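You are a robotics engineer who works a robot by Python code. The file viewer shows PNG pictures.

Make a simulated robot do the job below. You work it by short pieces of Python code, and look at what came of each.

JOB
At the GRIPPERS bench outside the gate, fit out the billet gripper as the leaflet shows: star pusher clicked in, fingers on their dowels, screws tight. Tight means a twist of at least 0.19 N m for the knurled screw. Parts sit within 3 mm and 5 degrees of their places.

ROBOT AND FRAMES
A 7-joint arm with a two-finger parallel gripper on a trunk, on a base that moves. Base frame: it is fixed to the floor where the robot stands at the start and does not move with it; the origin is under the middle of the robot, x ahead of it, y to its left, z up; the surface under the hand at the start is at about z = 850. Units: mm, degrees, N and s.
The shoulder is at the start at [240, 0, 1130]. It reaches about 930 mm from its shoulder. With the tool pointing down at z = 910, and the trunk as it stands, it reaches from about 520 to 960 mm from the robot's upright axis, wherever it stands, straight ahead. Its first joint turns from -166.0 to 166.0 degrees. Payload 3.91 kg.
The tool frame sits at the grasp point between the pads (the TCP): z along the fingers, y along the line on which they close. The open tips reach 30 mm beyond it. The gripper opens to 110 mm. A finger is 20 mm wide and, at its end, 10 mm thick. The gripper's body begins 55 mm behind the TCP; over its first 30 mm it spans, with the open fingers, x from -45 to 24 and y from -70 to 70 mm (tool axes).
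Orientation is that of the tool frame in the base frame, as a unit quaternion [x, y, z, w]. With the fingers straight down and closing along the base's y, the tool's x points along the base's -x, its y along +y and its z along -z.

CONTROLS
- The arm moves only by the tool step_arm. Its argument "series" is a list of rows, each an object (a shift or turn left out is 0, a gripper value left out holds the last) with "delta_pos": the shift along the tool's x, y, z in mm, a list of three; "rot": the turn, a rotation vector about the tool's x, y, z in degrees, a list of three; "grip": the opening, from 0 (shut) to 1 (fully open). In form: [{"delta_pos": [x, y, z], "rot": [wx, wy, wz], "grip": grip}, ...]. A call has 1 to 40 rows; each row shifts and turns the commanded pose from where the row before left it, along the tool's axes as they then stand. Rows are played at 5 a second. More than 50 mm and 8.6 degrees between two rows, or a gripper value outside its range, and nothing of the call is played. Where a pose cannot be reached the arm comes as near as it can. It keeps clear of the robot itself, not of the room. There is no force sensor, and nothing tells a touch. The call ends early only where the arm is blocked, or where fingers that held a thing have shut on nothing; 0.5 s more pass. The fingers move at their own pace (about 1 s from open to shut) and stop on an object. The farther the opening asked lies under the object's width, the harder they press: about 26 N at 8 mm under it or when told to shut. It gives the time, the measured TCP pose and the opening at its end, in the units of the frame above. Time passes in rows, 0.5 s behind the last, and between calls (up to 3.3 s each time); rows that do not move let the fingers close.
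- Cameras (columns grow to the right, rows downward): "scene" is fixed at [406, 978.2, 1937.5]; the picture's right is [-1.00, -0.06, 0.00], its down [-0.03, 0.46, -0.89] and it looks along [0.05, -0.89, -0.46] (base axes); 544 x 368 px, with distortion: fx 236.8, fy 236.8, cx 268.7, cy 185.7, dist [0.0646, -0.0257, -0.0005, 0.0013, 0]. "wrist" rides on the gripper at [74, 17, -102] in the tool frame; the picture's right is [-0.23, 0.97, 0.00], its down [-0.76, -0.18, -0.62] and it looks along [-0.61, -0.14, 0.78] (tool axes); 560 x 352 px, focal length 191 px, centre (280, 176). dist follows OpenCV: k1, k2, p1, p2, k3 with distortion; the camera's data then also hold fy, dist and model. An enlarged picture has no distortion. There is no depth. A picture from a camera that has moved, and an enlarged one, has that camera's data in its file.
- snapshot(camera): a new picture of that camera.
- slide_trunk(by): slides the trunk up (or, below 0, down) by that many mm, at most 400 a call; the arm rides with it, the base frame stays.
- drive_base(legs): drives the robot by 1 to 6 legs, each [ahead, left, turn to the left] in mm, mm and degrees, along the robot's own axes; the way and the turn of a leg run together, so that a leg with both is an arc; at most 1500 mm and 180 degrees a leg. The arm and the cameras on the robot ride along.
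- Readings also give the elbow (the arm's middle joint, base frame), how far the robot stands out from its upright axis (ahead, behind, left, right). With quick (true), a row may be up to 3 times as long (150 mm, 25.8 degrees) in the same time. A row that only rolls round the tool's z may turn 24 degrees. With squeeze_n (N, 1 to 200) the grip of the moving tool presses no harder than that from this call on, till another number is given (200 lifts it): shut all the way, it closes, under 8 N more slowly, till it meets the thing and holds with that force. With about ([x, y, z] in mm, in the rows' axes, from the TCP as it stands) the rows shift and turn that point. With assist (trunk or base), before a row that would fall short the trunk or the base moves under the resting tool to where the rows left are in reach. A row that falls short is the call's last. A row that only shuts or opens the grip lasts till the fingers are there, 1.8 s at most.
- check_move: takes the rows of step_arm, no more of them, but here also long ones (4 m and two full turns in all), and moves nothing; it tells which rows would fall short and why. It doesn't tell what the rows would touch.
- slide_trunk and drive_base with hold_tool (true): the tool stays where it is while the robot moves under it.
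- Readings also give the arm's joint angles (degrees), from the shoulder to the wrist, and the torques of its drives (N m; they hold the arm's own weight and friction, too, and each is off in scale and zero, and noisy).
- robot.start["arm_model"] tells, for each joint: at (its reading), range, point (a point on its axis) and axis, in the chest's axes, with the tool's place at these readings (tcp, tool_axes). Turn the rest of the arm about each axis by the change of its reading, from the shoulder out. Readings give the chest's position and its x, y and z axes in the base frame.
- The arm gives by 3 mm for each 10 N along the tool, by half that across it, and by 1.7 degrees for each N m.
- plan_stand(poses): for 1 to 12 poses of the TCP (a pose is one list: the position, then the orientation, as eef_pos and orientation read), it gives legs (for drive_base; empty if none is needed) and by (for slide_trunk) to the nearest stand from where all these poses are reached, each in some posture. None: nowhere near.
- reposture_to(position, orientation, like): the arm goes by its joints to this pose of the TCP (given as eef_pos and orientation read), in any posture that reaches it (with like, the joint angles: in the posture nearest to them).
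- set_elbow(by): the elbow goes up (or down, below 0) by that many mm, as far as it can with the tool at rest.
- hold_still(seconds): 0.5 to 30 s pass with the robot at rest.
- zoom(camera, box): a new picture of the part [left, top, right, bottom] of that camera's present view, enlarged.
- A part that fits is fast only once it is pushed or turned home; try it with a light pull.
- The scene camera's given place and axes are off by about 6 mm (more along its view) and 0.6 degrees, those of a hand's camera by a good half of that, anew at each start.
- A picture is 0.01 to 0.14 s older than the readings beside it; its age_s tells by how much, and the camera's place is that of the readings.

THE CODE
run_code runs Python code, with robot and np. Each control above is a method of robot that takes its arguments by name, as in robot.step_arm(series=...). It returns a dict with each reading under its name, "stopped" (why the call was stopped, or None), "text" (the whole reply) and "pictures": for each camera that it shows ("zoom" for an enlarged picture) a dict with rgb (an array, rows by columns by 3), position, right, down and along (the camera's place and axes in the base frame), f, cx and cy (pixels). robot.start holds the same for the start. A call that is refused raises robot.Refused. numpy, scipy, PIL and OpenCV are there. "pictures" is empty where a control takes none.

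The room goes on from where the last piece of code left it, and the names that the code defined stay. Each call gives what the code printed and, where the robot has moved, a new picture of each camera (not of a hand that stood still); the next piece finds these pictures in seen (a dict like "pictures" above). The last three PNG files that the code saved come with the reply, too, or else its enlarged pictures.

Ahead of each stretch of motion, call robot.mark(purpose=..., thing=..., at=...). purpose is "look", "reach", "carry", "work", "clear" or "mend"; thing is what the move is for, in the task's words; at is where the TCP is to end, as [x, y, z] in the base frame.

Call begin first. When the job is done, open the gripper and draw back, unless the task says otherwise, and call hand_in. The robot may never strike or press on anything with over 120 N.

Request:
begin()

```text
The code runs in /workdir/runs/start0.
clock: 0.0
eef_pos: [655.1, 40.0, 1102.1]
orientation: [0.0, 1.0, 0.001, 0.0]
grip_width: 110.4
joint angles: [-60.9, 93.6, 64.7, 113.7, 75.8, 111.5, 123.6]
joint torques: [1.3, 11.56, -3.38, -2.51, 0.06, -0.09, 0.32]
elbow: [439.5, 298.3, 1166.5]
trunk travel left (down, up): [-645.0, 37.0]
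robot x, y, heading: [-1.4, -0.0, -0.4]
stands out: [705.0, 340.0, 370.0, 340.0]
chest position: [139.7, -0.2, 1129.9]
chest axes: [[1.0, 0.0, 0.0], [0.0, 1.0, 0.0], [0.0, 0.0, 1.0]]
at 0 s; pictures: scene, wrist
```

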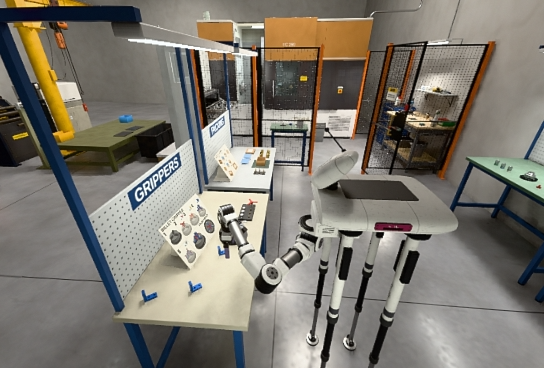

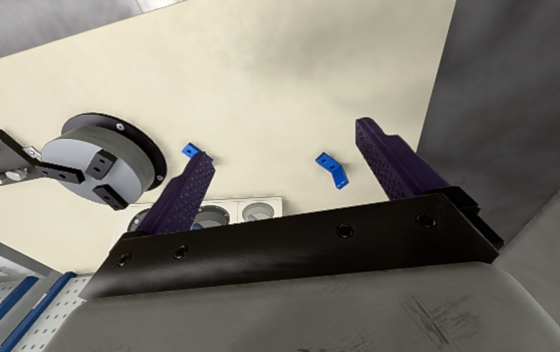

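```python
import json
from PIL import Image
print({k:(v if k!='pictures' else list(v)) for k,v in robot.start.items()})
def sv(p,name,scale=1):
    im=Image.fromarray(np.asarray(p['rgb']).astype('uint8'))
    if scale!=1: im=im.resize((int(im.width*scale),int(im.height*scale)),Image.LANCZOS)
    im.save(name); return im
z=robot.zoom(camera='scene',box=[150,185,230,275]); p=z['pictures']['zoom']; print({k:(v if k!='rgb' else v.shape) for k,v in p.items()}); sv(p,'a.png'); zl=p
z=robot.zoom(camera='scene',box=[110,175,290,335]); p=z['pictures']['zoom']; sv(p,'b.png'); zb=p
z=robot.zoom(camera='scene',box=[205,190,275,265]); p=z['pictures']['zoom']; sv(p,'c.png'); zc=p
```

```text
{'stopped': None, 'text': 'clock: 0.0\neef_pos: [655.1, 40.0, 1102.1]\norientation: [0.0, 1.0, 0.001, 0.0]\ngrip_width: 110.4\njoint angles: [-60.9, 93.6, 64.7, 113.7, 75.8, 111.5, 123.6]\njoint torques: [1.3, 11.56, -3.38, -2.51, 0.06, -0.09, 0.32]\nelbow: [439.5, 298.3, 1166.5]\ntrunk travel left (down, up): [-645.0, 37.0]\nrobot x, y, heading: [-1.4, -0.0, -0.4]\nstands out: [705.0, 340.0, 370.0, 340.0]\nchest position: [139.7, -0.2, 1129.9]\nchest axes: [[1.0, 0.0, 0.0], [0.0, 1.0, 0.0], [0.0, 0.0, 1.0]]', 'clock': 0.0, 'eef_pos': [655.1, 40.0, 1102.1], 'orientation': [0.0, 1.0, 0.001, 0.0], 'grip_width': 110.4, 'joint angles': [-60.9, 93.6, 64.7, 113.7, 75.8, 111.5, 123.6], 'joint torques': [1.3, 11.56, -3.38, -2.51, 0.06, -0.09, 0.32], 'elbow': [439.5, 298.3, 1166.5], 'trunk travel left (down, up)': [-645.0, 37.0], 'robot x, y, heading': [-1.4, -0.0, -0.4], 'stands out': [705.0, 340.0, 370.0, 340.0], 'chest position': [139.7, -0.2, 1129.9], 'chest axes': [[1.0, 0.0, 0.0], [0.0, 1.0, 0.0], [0.0, 0.0, 1.0]], 'pictures': ['scene', 'wrist'], 'arm_model': {'at': [-60.86, 93.57, 64.73, 113.72, 75.8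, 111.45, 123.64], 'range': [[-164.0, 164.0], [-66.0, 124.0], [-147.0, 147.0], [2.0, 147.0], [-164.0, 164.0], [-115.0, 115.0], [-172.0, 172.0]], 'point': [[100.0, 0.0, 100.0], [100.0, 0.0, 0.0], [152.5, 94.1, 6.7], [302.4, 297.5, 37.4], [388.5, 229.8, 87.5], [514.8, 40.0, 176.9], [514.7, 40.1, 106.9]], 'axis': [[0.0, 0.0, -1.0], [0.8734, -0.4869, 0.0], [0.486, 0.8717, 0.0622], [0.4003, -0.1588, -0.9025], [0.5158, -0.775, 0.3651], [0.8325, 0.554, 0.0], [-0.0004, 0.0006, -1.0]], 'slides': [False, False, False, False, False, False, False], 'tcp': [514.7, 40.2, -28.1], 'tool_axes': [[-1.0, -0.0001, 0.0004], [-0.0001, 1.0, 0.0006], [-0.0004, 0.0006, -1.0]]}}
{'position': array([ 406. ,  978.2, 1937.5]), 'right': array([-0.9982, -0.0595,  0.    ]), 'down': array([-0.0275,  0.4616, -0.8867]), 'along': array([ 0.0527, -0.8851, -0.4624]), 'f': 985.3, 'cx': 595.7, 'cy': 2.9, 'age_s': 0.043, 'rgb': (371, 544, 3)}
at 0 s; pictures: a.png, b.png, c.png
```

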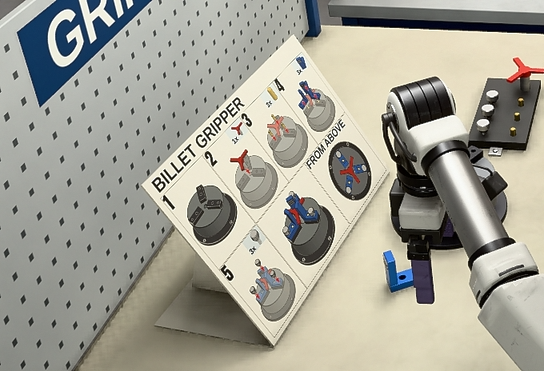

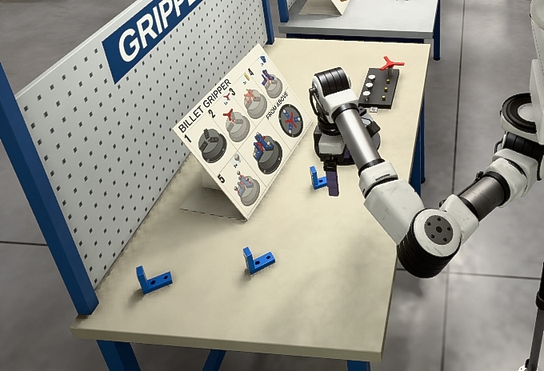

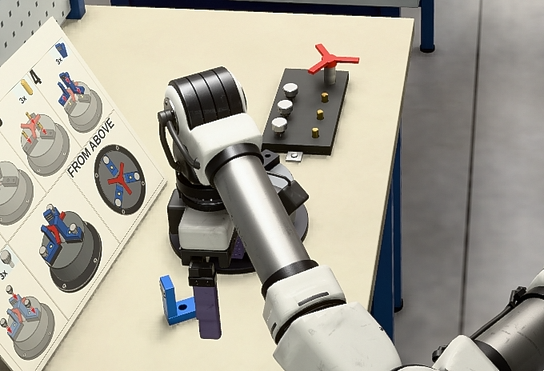

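```python
def Z(cam,box,name=None,scale=2):
    p=robot.zoom(camera=cam,box=box)['pictures']['zoom']
    if name: sv(p,name,scale)
    return p
l1=Z('scene',[158,192,222,235],'a.png')
l2=Z('scene',[158,228,222,271],'b.png')
t1=Z('scene',[228,192,273,227],'c.png')
print(l1['f'],t1['f'])
```

```text
2045.2 2515.1
at 0 s; pictures: a.png, b.png, c.png
```

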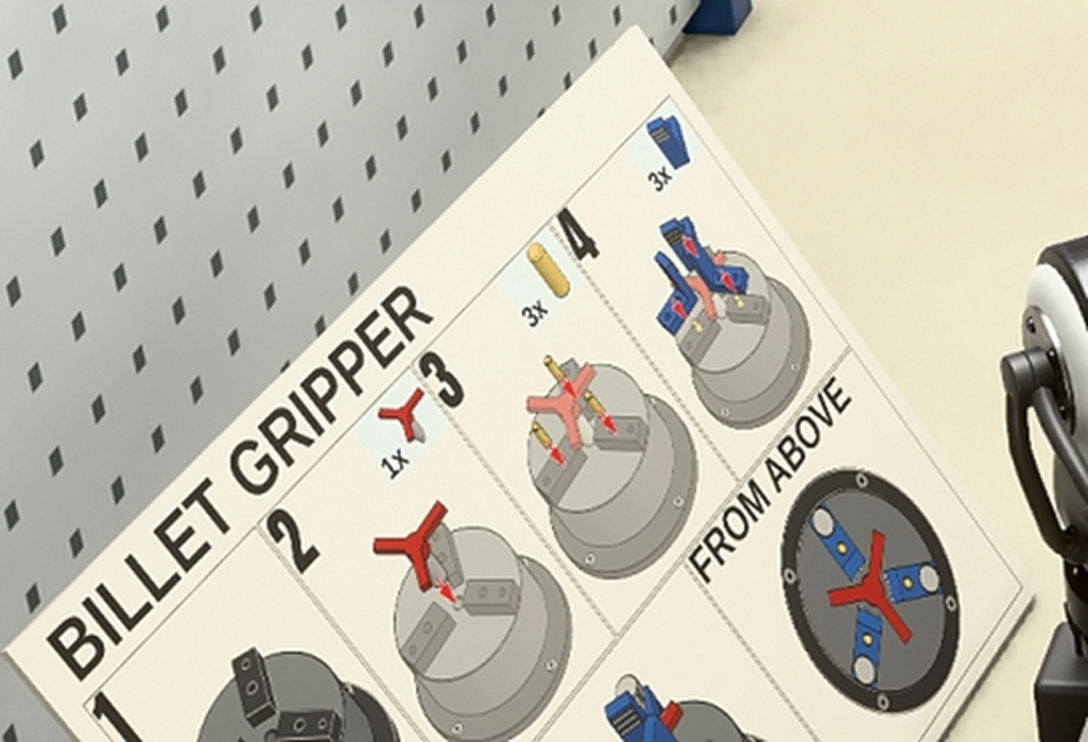

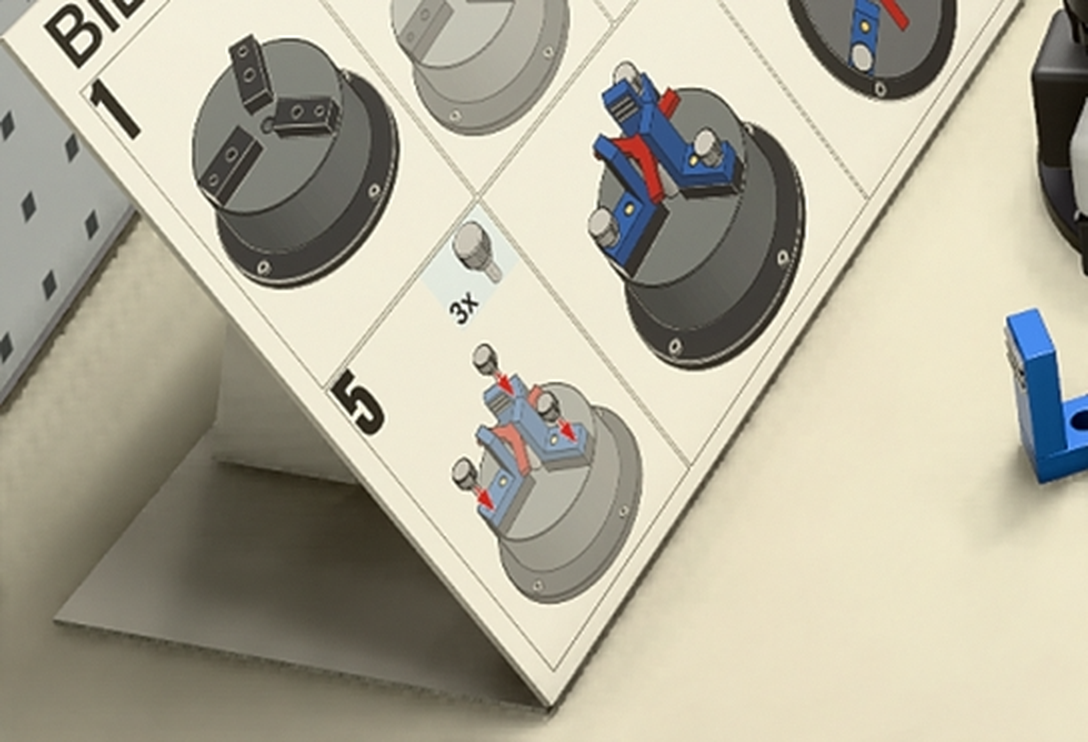

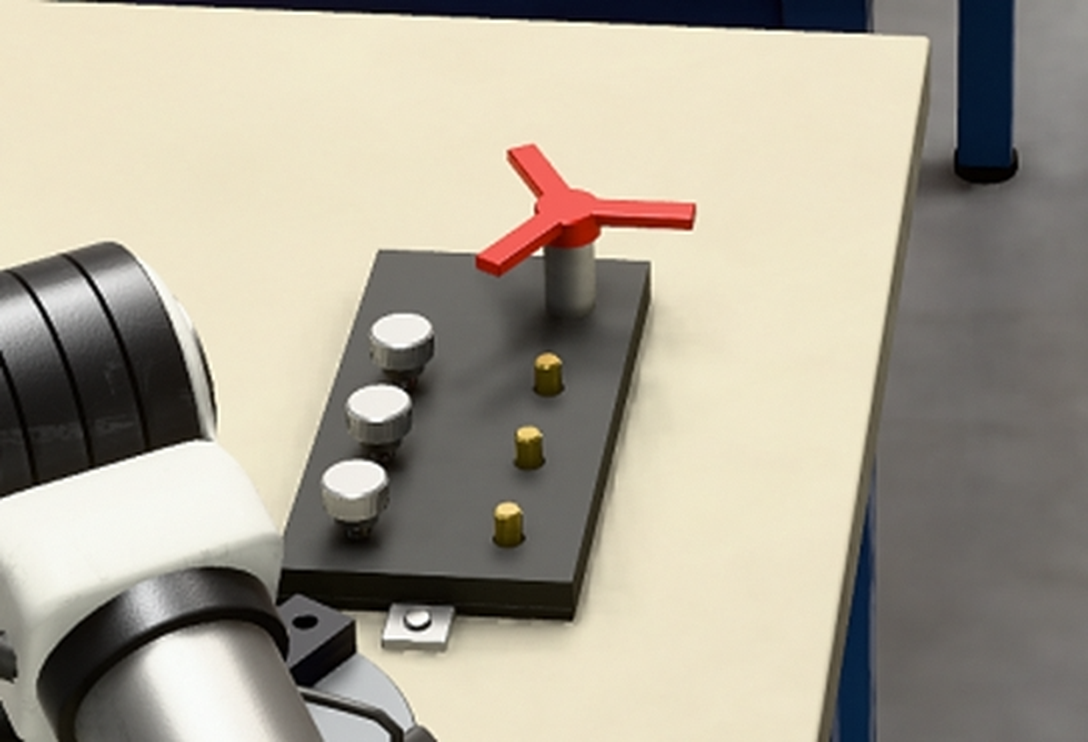

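```python
import cv2
from scipy.spatial.transform import Rotation as Rot
def ray(p,u,v):
    d=np.array(p['along'])+(u-p['cx'])/p['f']*np.array(p['right'])+(v-p['cy'])/p['f']*np.array(p['down'])
    return np.array(p['position'],float),d/np.linalg.norm(d)
def onz(p,u,v,z):
    o,d=ray(p,u,v); return o+d*(z-o[2])/d[2]
def proj(p,X):
    X=np.asarray(X,float)-np.array(p['position']); a=X@np.array(p['along'])
    return np.stack([p['cx']+p['f']*(X@np.array(p['right']))/a,p['cy']+p['f']*(X@np.array(p['down']))/a],-1)
L=Z('scene',[150,192,235,272])
print(L['rgb'].shape,L['f'],L['cx'],L['cy'])
def conv(pa,pb,uv):
    o,d=ray(pa,*uv); return proj(pb,o+d*1000)
cs=[(l1,(2/2,652/2)),(l1,(637/2,24/2)),(l1,(1036/2,597/2)),(l2,(551/2,706/2))]
W,H=1400,1000
out=np.zeros((H,W,3),np.uint8)
for pp in (L,l2,l1):
    src=np.float32([conv(a,pp,uv) for a,uv in cs])
    M=cv2.getPerspectiveTransform(src,np.float32([[0,0],[W,0],[W,H],[0,H]]))
    w=cv2.warpPerspective(np.asarray(pp['rgb']).astype('uint8'),M,(W,H),flags=cv2.INTER_CUBIC)
    m=cv2.warpPerspective(np.full(pp['rgb'].shape[:2],255,np.uint8),M,(W,H)); m=cv2.erode(m,np.ones((11,11)))>250
    out[m]=w[m]
Image.fromarray(out).save('a.png')
w0=robot.start['pictures']['wrist']; print({k:v for k,v in w0.items() if k!='rgb'})
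w1=Z('wrist',[0,100,180,220],'b.png')
w2=Z('wrist',[165,125,365,215],'c.png')
```

```text
(371, 544, 3) 1108.2 624.5 -29.5
{'position': array([ 579.6,   55.8, 1203.3]), 'right': array([0.2266, 0.974 , 0.0012]), 'down': array([ 0.7623, -0.1781,  0.6223]), 'along': array([ 0.6063, -0.14  , -0.7828]), 'f': 191.4, 'cx': 280.0, 'cy': 176.0, 'age_s': 0.045}
at 0 s; pictures: a.png, b.png, c.png
```

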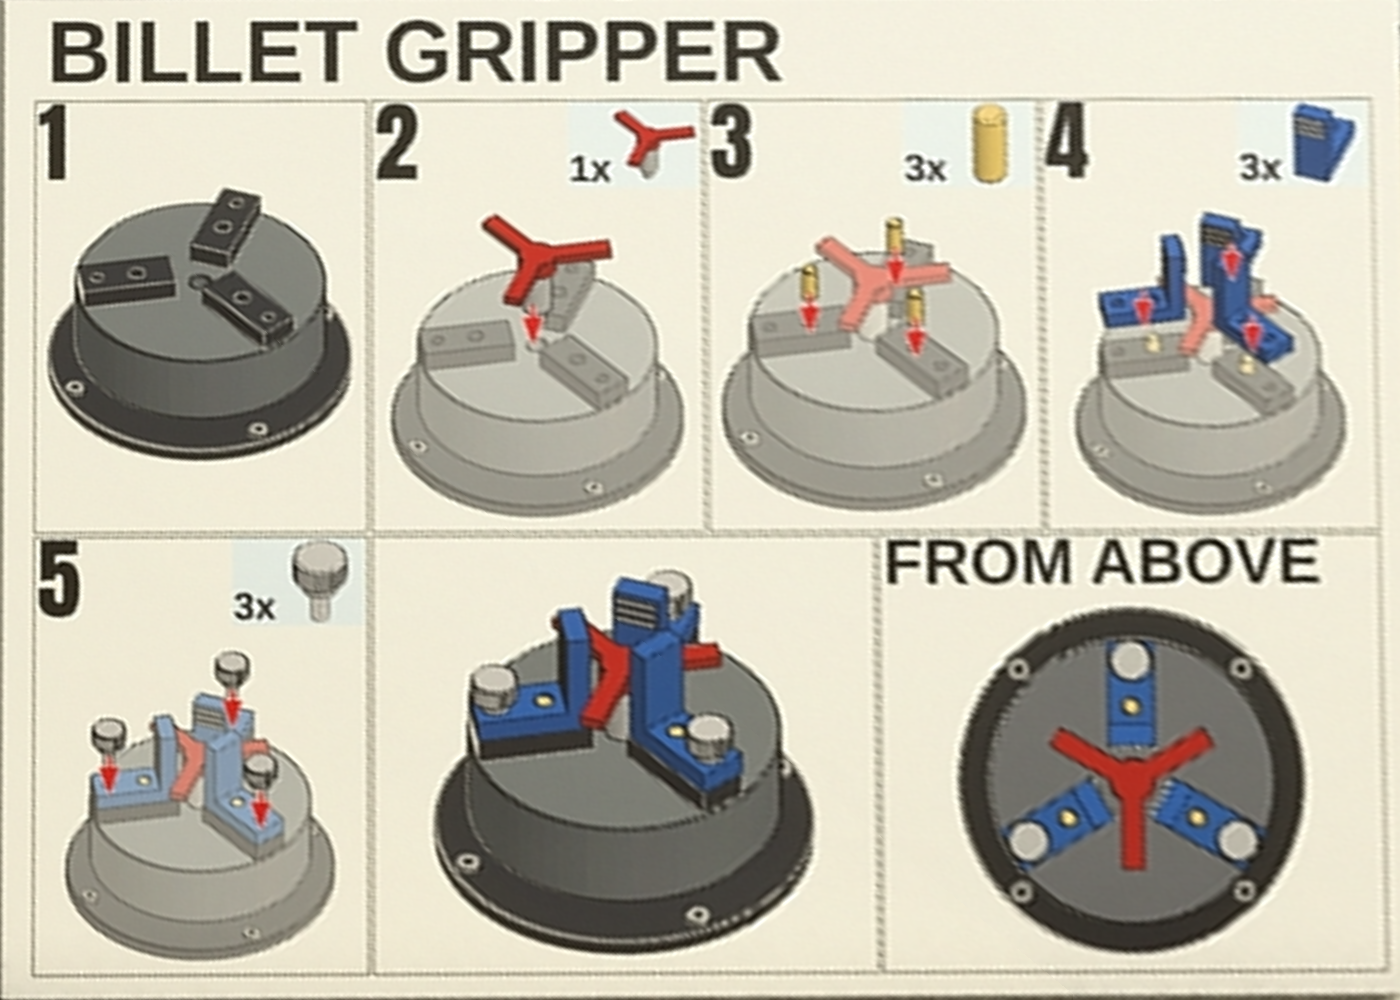

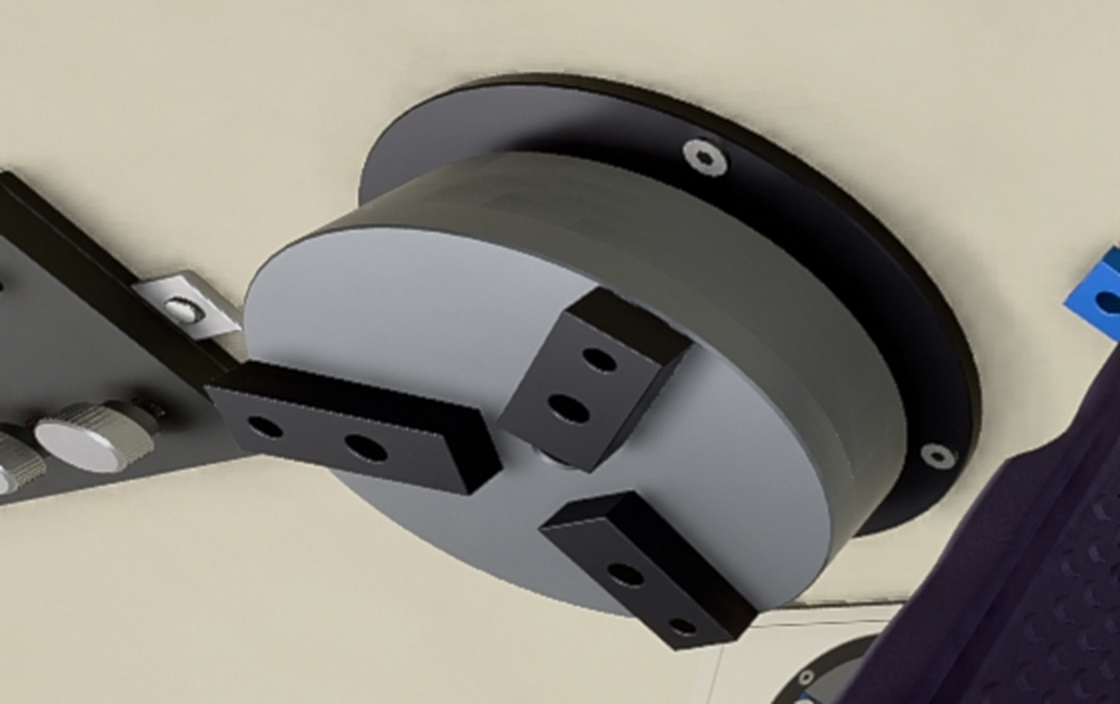

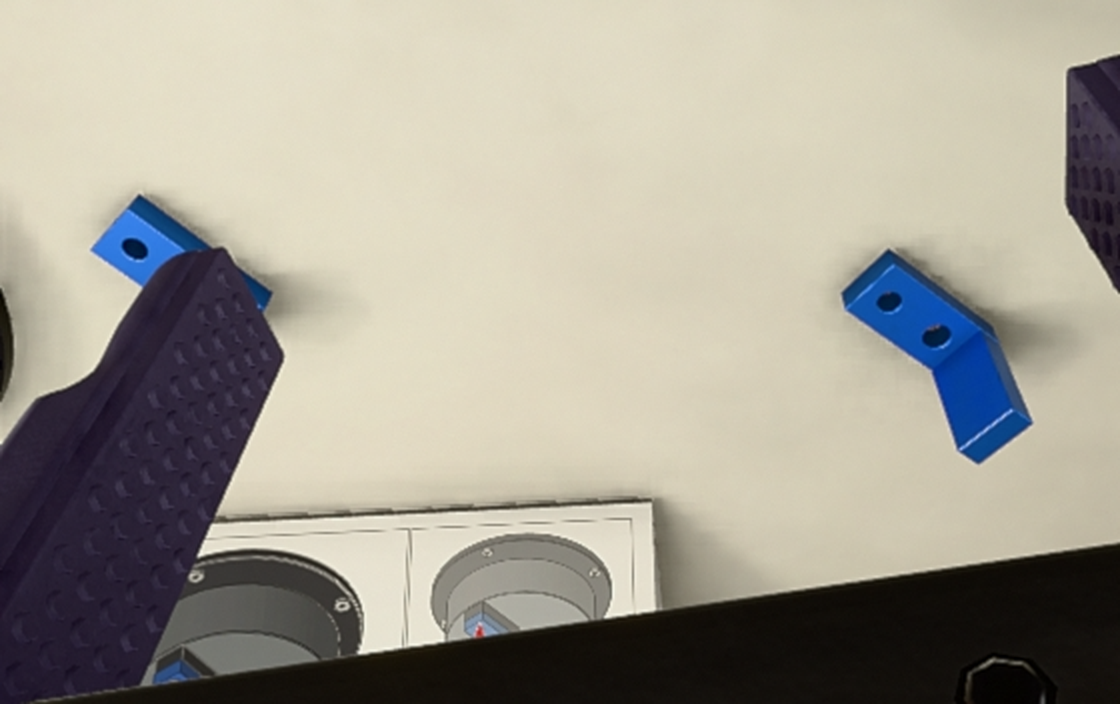

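```python
np.set_printoptions(precision=2,suppress=True,linewidth=150)
def tri(obs):
    A=np.zeros((3,3));b=np.zeros(3);R=[]
    for p,u,v in obs:
        o,d=ray(p,u,v);M=np.eye(3)-np.outer(d,d);A+=M;b+=M@o;R.append((M,o))
    X=np.linalg.solve(A,b); return X,np.array([np.linalg.norm(M@(X-o)) for M,o in R])
print('Bout',tri([(t1,152,311),(w1,132.5,213.5)]))
print('screw1',tri([(t1,355/2,477/2),(w1,39,222)]))
print('bracket',tri([(t1,209,309),(w1,90.5,155.5)]))
print('leaflet corner',tri([(l2,551/2,708/2),(w2,652/2,499/2)]))
f1=Z('scene',[210,240,240,262],'a.png')
f2=Z('scene',[180,275,212,299],'b.png')
f3=Z('scene',[135,283,167,307],'c.png')
for z in (920,930,940):
  print(z,[onz(w1,u/2,v/2,z)[:2] for u,v in [(599,360),(568,409),(265,427),(366,448),(682,627),(625,574)]])
```

```text
Bout (array([ 687.1 , -368.92,  947.58]), array([6.83, 6.83]))
screw1 (array([ 695.77, -511.89,  905.06]), array([6.34, 6.34]))
bracket (array([ 660.02, -419.34,  910.05]), array([5.22, 5.22]))
leaflet corner (array([929.76, -21.65, 840.49]), array([1.34, 1.34]))
920 [array([ 694.57, -295.72]), array([ 707.96, -319.78]), array([ 692.08, -419.06]), array([ 706.3 , -395.69]), array([ 801.57, -359.59]), array([ 773.53, -358.75])]
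930 [array([ 690.51, -283.31]), array([ 703.43, -306.52]), array([ 688.11, -402.3 ]), array([ 701.83, -379.75]), array([ 793.74, -344.93]), array([ 766.69, -344.11])]
940 [array([ 686.45, -270.9 ]), array([ 698.9 , -293.27]), array([ 684.14, -385.54]), array([ 697.35, -363.82]), array([ 785.9 , -330.27]), array([ 759.84, -329.48])]
at 0 s; pictures: a.png, b.png, c.png
```

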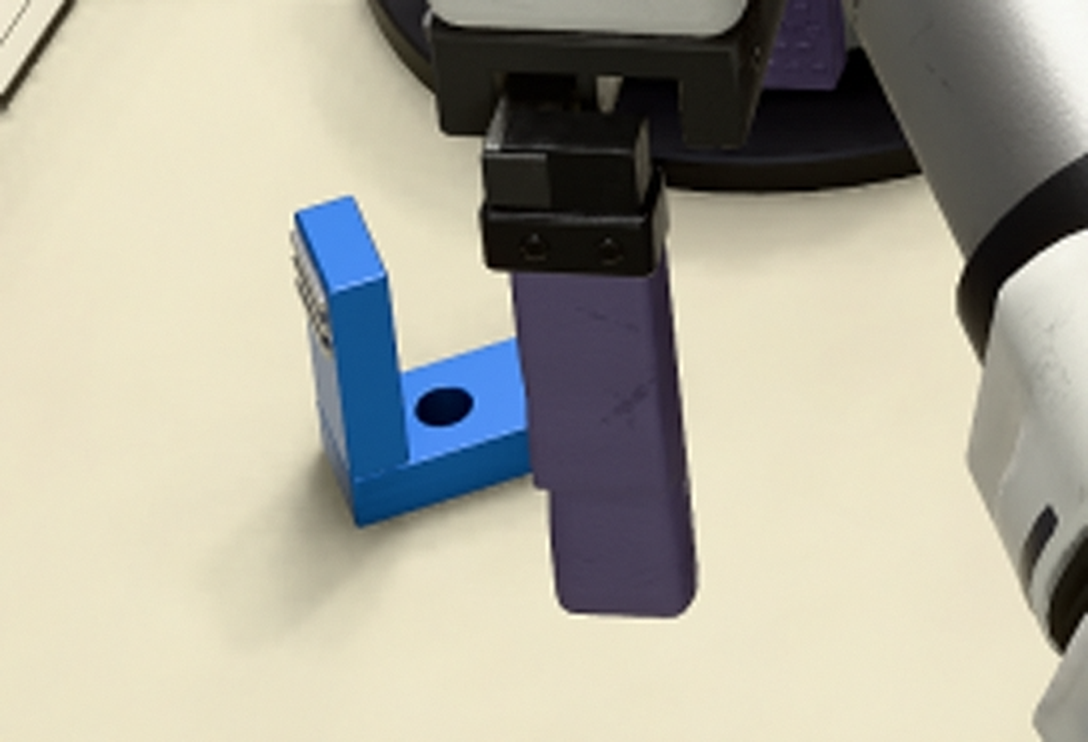

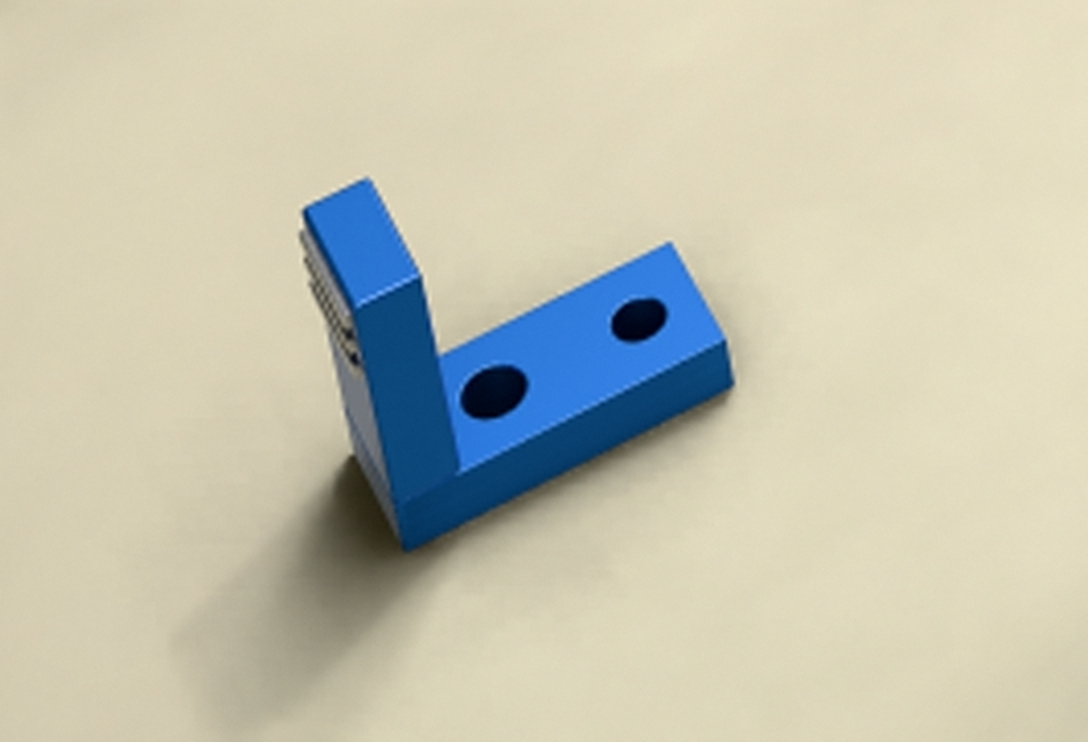

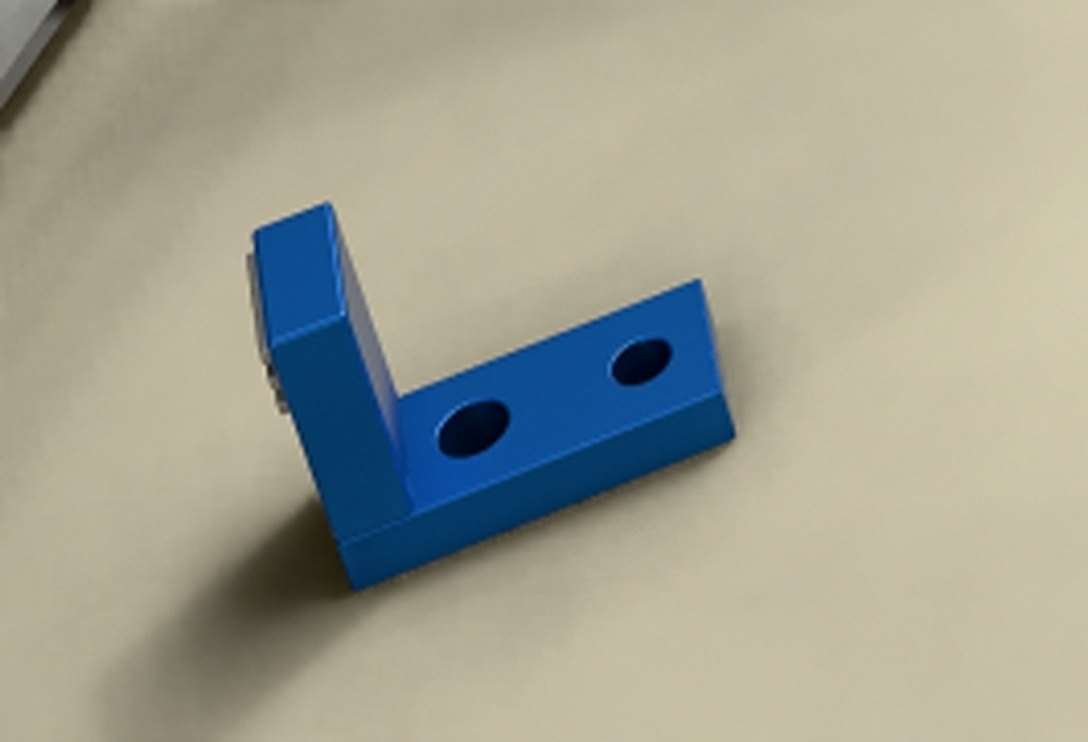

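```python
pairs={'oh':((639,319),(889,301)),'ih':((494,391),(936,336)),'ft-':((669,241),(845,310)),'ft+':((726,339),(893,265)),'fb+':((734,385),(889,249)),
'tf-':((305,210),(978,464)),'tb-':((369,178),(958,449)),'tb+':((421,274),(1013,405)),'tf+':((356,307),(1032,422))}
for k,(a,b) in pairs.items(): print(k,tri([(f2,a[0]/2,a[1]/2),(w2,b[0]/2,b[1]/2)]))
print('table corners',onz(zb,71,330,850),onz(zb,381,353,850),onz(zb,431,44,850),onz(zb,272,39,850))
print('f1',onz(f1,444/2,406/2,862),'f2',onz(f2,494/2,391/2,862),onz(f2,639/2,319/2,862),'f3',onz(f3,474/2,428/2,862),onz(f3,641/2,362/2,862))
print('tray bottom',onz(t1,573/2,619/2,850))
for z in (870,875): print('tray top',[onz(t1,u/2,v/2,z) for u,v in [(573,583),(650,262),(378,251),(281,568)]])
print('star base',onz(t1,570/2,305/2,872),'dowels',[onz(t1,u/2,v/2,872) for u,v in [(508,538),(529,461),(548,388)]])
print('leaflet',onz(l2,551/2,708/2,850),onz(l1,1036/2,600/2,850))
print('table edge wrist',onz(w0,200,0,850),onz(w0,0,58,850),onz(w0,455,0,850),onz(w0,417,150,850))
```

```text
oh (array([835.46,  96.  , 852.25]), array([2.92, 2.92]))
ih (array([855.81, 112.93, 853.21]), array([2.6, 2.6]))
ft- (array([835.93,  78.64, 851.64]), array([2.67, 2.67]))
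ft+ (array([818.97,  99.05, 852.21]), array([2.86, 2.86]))
fb+ (array([818.73,  99.53, 841.14]), array([2.95, 2.95]))
tf- (array([881.12, 117.02, 901.92]), array([1.42, 1.42]))
tb- (array([872.31, 109.9 , 901.66]), array([1.8, 1.8]))
tb+ (array([855.31, 130.25, 902.53]), array([2.68, 2.68]))
tf+ (array([864.49, 137.05, 902.54]), array([2.1, 2.1]))
table corners [1186.9   292.85  850.  ] [544.33 302.79 850.  ] [ 518.44 -943.38  850.  ] [1157.42 -946.11  850.  ]
f1 [ 771.43 -151.17  862.  ] f2 [854.76 118.05 862.  ] [834.53 101.86 862.  ] f3 [1067.81  182.62  862.  ] [1046.19  168.58  862.  ]
tray bottom [ 624.26 -505.42  850.  ]
tray top [array([ 622.91, -499.82,  870.  ]), array([ 618.85, -717.9 ,  870.  ]), array([ 728.42, -719.66,  870.  ]), array([ 729.58, -502.7 ,  870.  ])]
tray top [array([ 621.9, -492.9,  875. ]), array([ 617.85, -709.96,  875.  ]), array([ 726.91, -711.71,  875.  ]), array([ 728.07, -495.77,  875.  ])]
star base [ 646.34 -681.29  872.  ] dowels [array([ 649.58, -523.37,  872.  ]), array([ 648.37, -573.04,  872.  ]), array([ 647.52, -622.35,  872.  ])]
leaflet [926.46 -14.36 850.  ] [ 859.13 -422.2   850.  ]
table edge wrist [530.24 -44.11 850.  ] [ 520.58 -384.25  850.  ] [608.96 294.38 850.  ] [850.73 292.85 850.  ]
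at 0 s; pictures: none, as the robot has not moved
```

```python
for p in (w0,w1,w2): print({k:(v.tolist() if hasattr(v,'tolist') else v) for k,v in p.items() if k!='rgb'})
R0=np.diag([-1.,1,-1])
def Ry(psi,tilt=0):
    # yaw about base z; tilt>0: fingers point away from the camera side
    return Rot.from_euler('z',psi,degrees=True).as_matrix()@Rot.from_euler('y',-tilt,degrees=True).as_matrix()@R0
def P7(x,psi,tilt=0): return list(map(float,x))+Rot.from_matrix(Ry(psi,tilt)).as_quat().tolist()
print(robot.plan_stand(poses=[P7([646,-681,930],0),P7([725,-340,1050],0),P7([780,-145,925],28),P7([866,127,925],39)]))
print(robot.plan_stand(poses=[P7([646,-681,930],0),P7([725,-340,1050],0),P7([1082,192,925],33)]))
print(robot.plan_stand(poses=[P7([725,-340,1050],0),P7([1082,192,925],33)]))
print(robot.plan_stand(poses=[P7([646,-681,930],0),P7([725,-340,1050],0),P7([1076,188,925],33,20)]))
g1=Z('wrist',[125,140,265,240],'a.png'); g2=Z('wrist',[335,105,495,215],'b.png')
s1=Z('scene',[230,130,480,368],'c.png')
```

```text
{'position': [579.6, 55.8, 1203.3], 'right': [0.2266, 0.974, 0.0012], 'down': [0.7623, -0.1781, 0.6223], 'along': [0.6063, -0.14, -0.7828], 'f': 191.4, 'cx': 280.0, 'cy': 176.0, 'age_s': 0.045}
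{'position': [579.6, 55.8, 1203.3], 'right': [0.2266, 0.974, 0.0012], 'down': [0.7623, -0.1781, 0.6223], 'along': [0.6063, -0.14, -0.7828], 'f': 561.4, 'cx': 821.3, 'cy': 222.9, 'age_s': 0.045}
{'position': [579.6, 55.8, 1203.3], 'right': [0.2266, 0.974, 0.0012], 'down': [0.7623, -0.1781, 0.6223], 'along': [0.6063, -0.14, -0.7828], 'f': 535.9, 'cx': 322.0, 'cy': 192.8, 'age_s': 0.045}
{'stopped': None, 'text': 'legs: [[150.0, -150.0, 0.0]]\nby: 0.0', 'legs': [[150.0, -150.0, 0.0]], 'by': 0.0, 'pictures': {}}
{'stopped': None, 'text': 'legs: [[375.0, -150.0, 0.0]]\nby: -100.0', 'legs': [[375.0, -150.0, 0.0]], 'by': -100.0, 'pictures': {}}
{'stopped': None, 'text': 'legs: [[375.0, -75.0, 0.0]]\nby: 0.0', 'legs': [[375.0, -75.0, 0.0]], 'by': 0.0, 'pictures': {}}
{'stopped': None, 'text': 'legs: [[300.0, -150.0, 0.0]]\nby: 0.0', 'legs': [[300.0, -150.0, 0.0]], 'by': 0.0, 'pictures': {}}
at 0 s; pictures: scene, wrist, a.png, b.png, c.png
```

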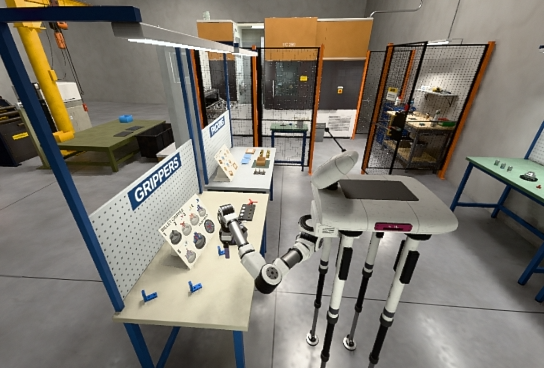

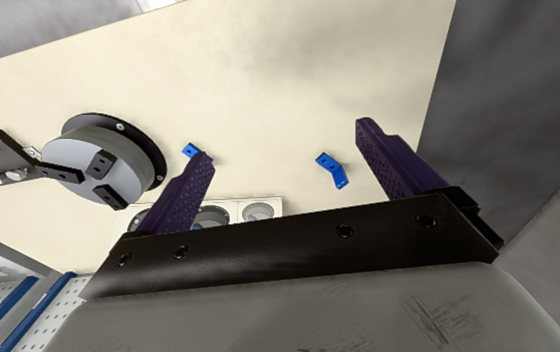

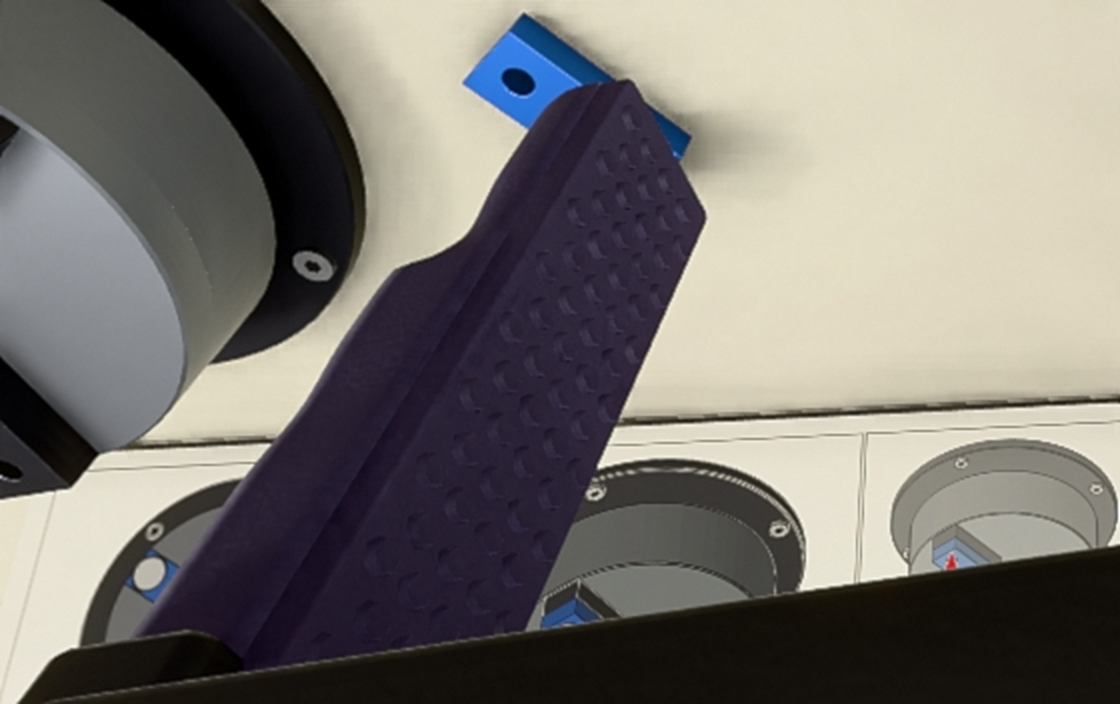

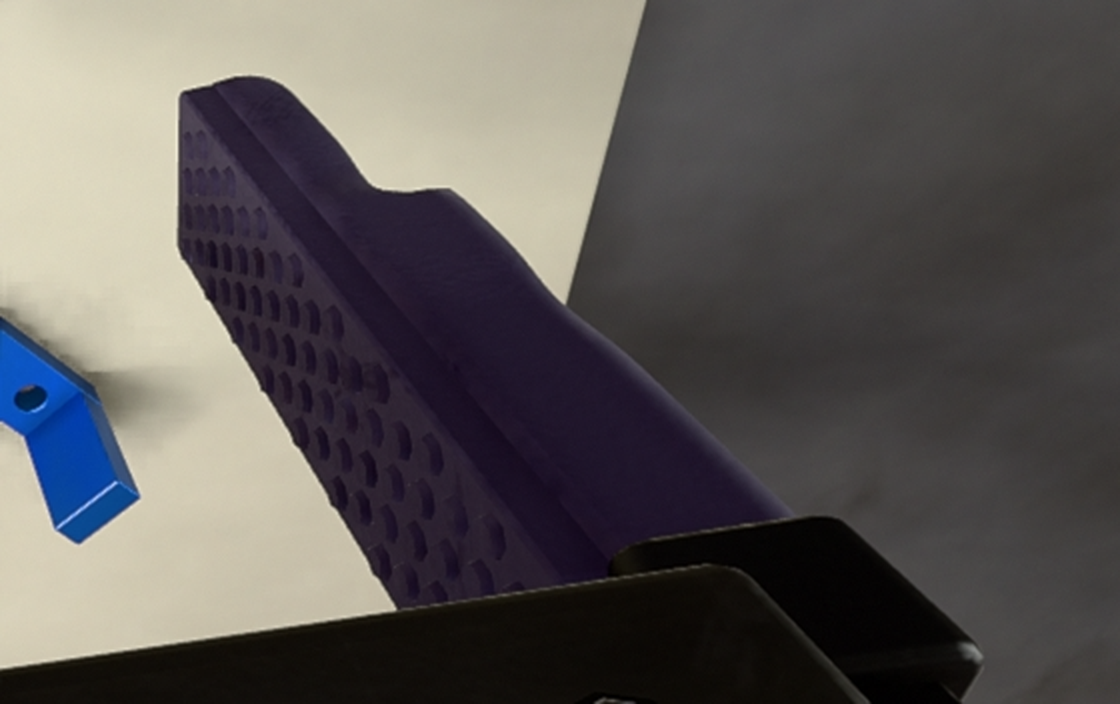

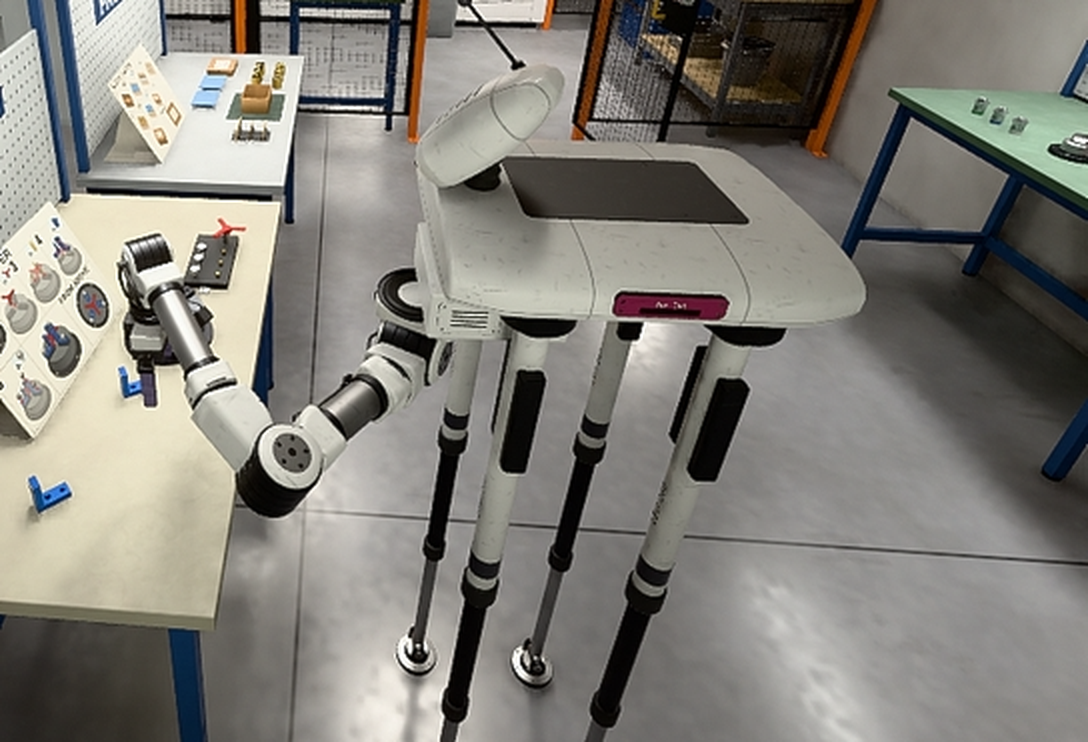

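```python
a=onz(l2,551/2,708/2,850); b=onz(l1,1036/2,600/2,850); n=(b-a)/np.linalg.norm(b-a)
def onplane(p,u,v,P,n):
    o,d=ray(p,u,v); return o+d*((np.array(P)-o)@n)/(d@n)
top=onplane(l1,1,326,a,n); print('leaflet top',top,onplane(l1,637/2,12,b,n))
state={'r':robot.start}
def show(r):
    state['r']=r
    R=Rot.from_quat(r['orientation']).as_matrix()
    e=Rot.from_matrix(R@R0.T).as_euler('ZYX',degrees=True)
    print('t',r['clock'],'pos',r['eef_pos'],'ypr',e,'w',r['grip_width'],'stop',r['stopped'],'\n   q',r['joint angles'],'tau',r['joint torques'],'elbow',r['elbow'],'chest',r['chest position'])
    return r
r_start=robot.start
if top[0]>1000:
    robot.mark(purpose='reach',thing='star pusher',at=[870,-25,1102])
    r=show(robot.drive_base(legs=[[215,-65,0]])); print(r['text'])
```

```text
leaflet top [1076.13  -39.07 1111.28] [1004.1  -446.13 1116.99]
t 2.0 pos [870.4, -23.6, 1100.6] ypr [ 0.11 -0.    0.11] w 110.4 stop None 
   q [-60.9, 93.6, 64.7, 113.7, 75.8, 111.4, 123.6] tau [1.2, 11.31, -3.45, -2.51, 0.09, -0.07, 0.34] elbow [656.2, 231.7, 1168.5] chest [355.6, -65.3, 1130.7]
clock: 2.0
eef_pos: [870.4, -23.6, 1100.6]
orientation: [-0.001, 1.0, 0.001, 0.0]
grip_width: 110.4
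joint angles: [-60.9, 93.6, 64.7, 113.7, 75.8, 111.4, 123.6]
joint torques: [1.2, 11.31, -3.45, -2.51, 0.09, -0.07, 0.34]
elbow: [656.2, 231.7, 1168.5]
trunk travel left (down, up): [-645.0, 38.0]
robot x, y, heading: [215.0, -66.4, 0.1]
stands out: [705.0, 340.0, 370.0, 340.0]
chest position: [355.6, -65.3, 1130.7]
chest axes: [[1.0, 0.0018, -0.0004], [-0.0018, 1.0, 0.0], [0.0004, 0.0, 1.0]]
at 2 s; pictures: scene, wrist
```

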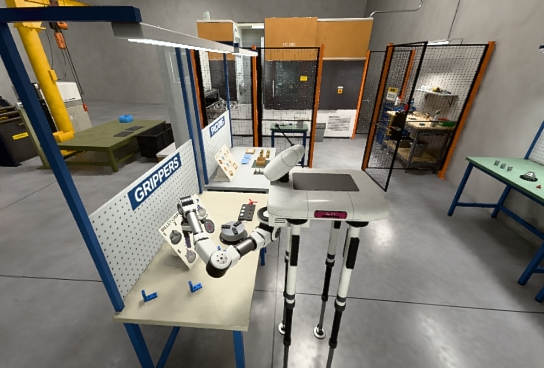

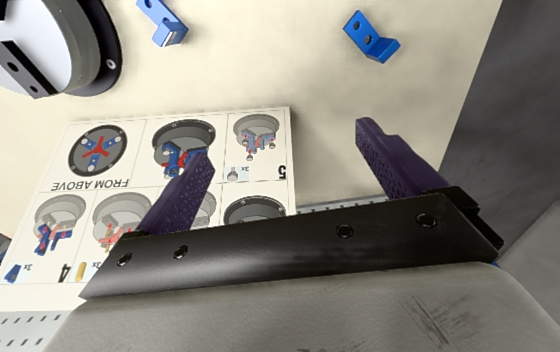

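```python
p=seen['wrist']; print({k:(v.tolist() if hasattr(v,'tolist') else v) for k,v in p.items() if k!='rgb'})
r1=r
v1a=Z('wrist',[55,105,225,195],'a.png'); v1f2=Z('wrist',[325,5,418,67],'b.png'); sb=Z('scene',[212,215,256,248],'c.png')
v1f1=Z('wrist',[115,0,208,58]); v1b=Z('wrist',[0,0,130,105]); v1c=Z('wrist',[210,100,303,165]); v1top=Z('wrist',[55,118,148,182])
```

```text
{'position': [796.8, -7.4, 1202.2], 'right': [0.2265, 0.974, 0.0013], 'down': [0.7614, -0.178, 0.6235], 'along': [0.6074, -0.1402, -0.7819], 'f': 191.4, 'cx': 280.0, 'cy': 176.0, 'age_s': 0.033}
at 2 s; pictures: a.png, b.png, c.png
```

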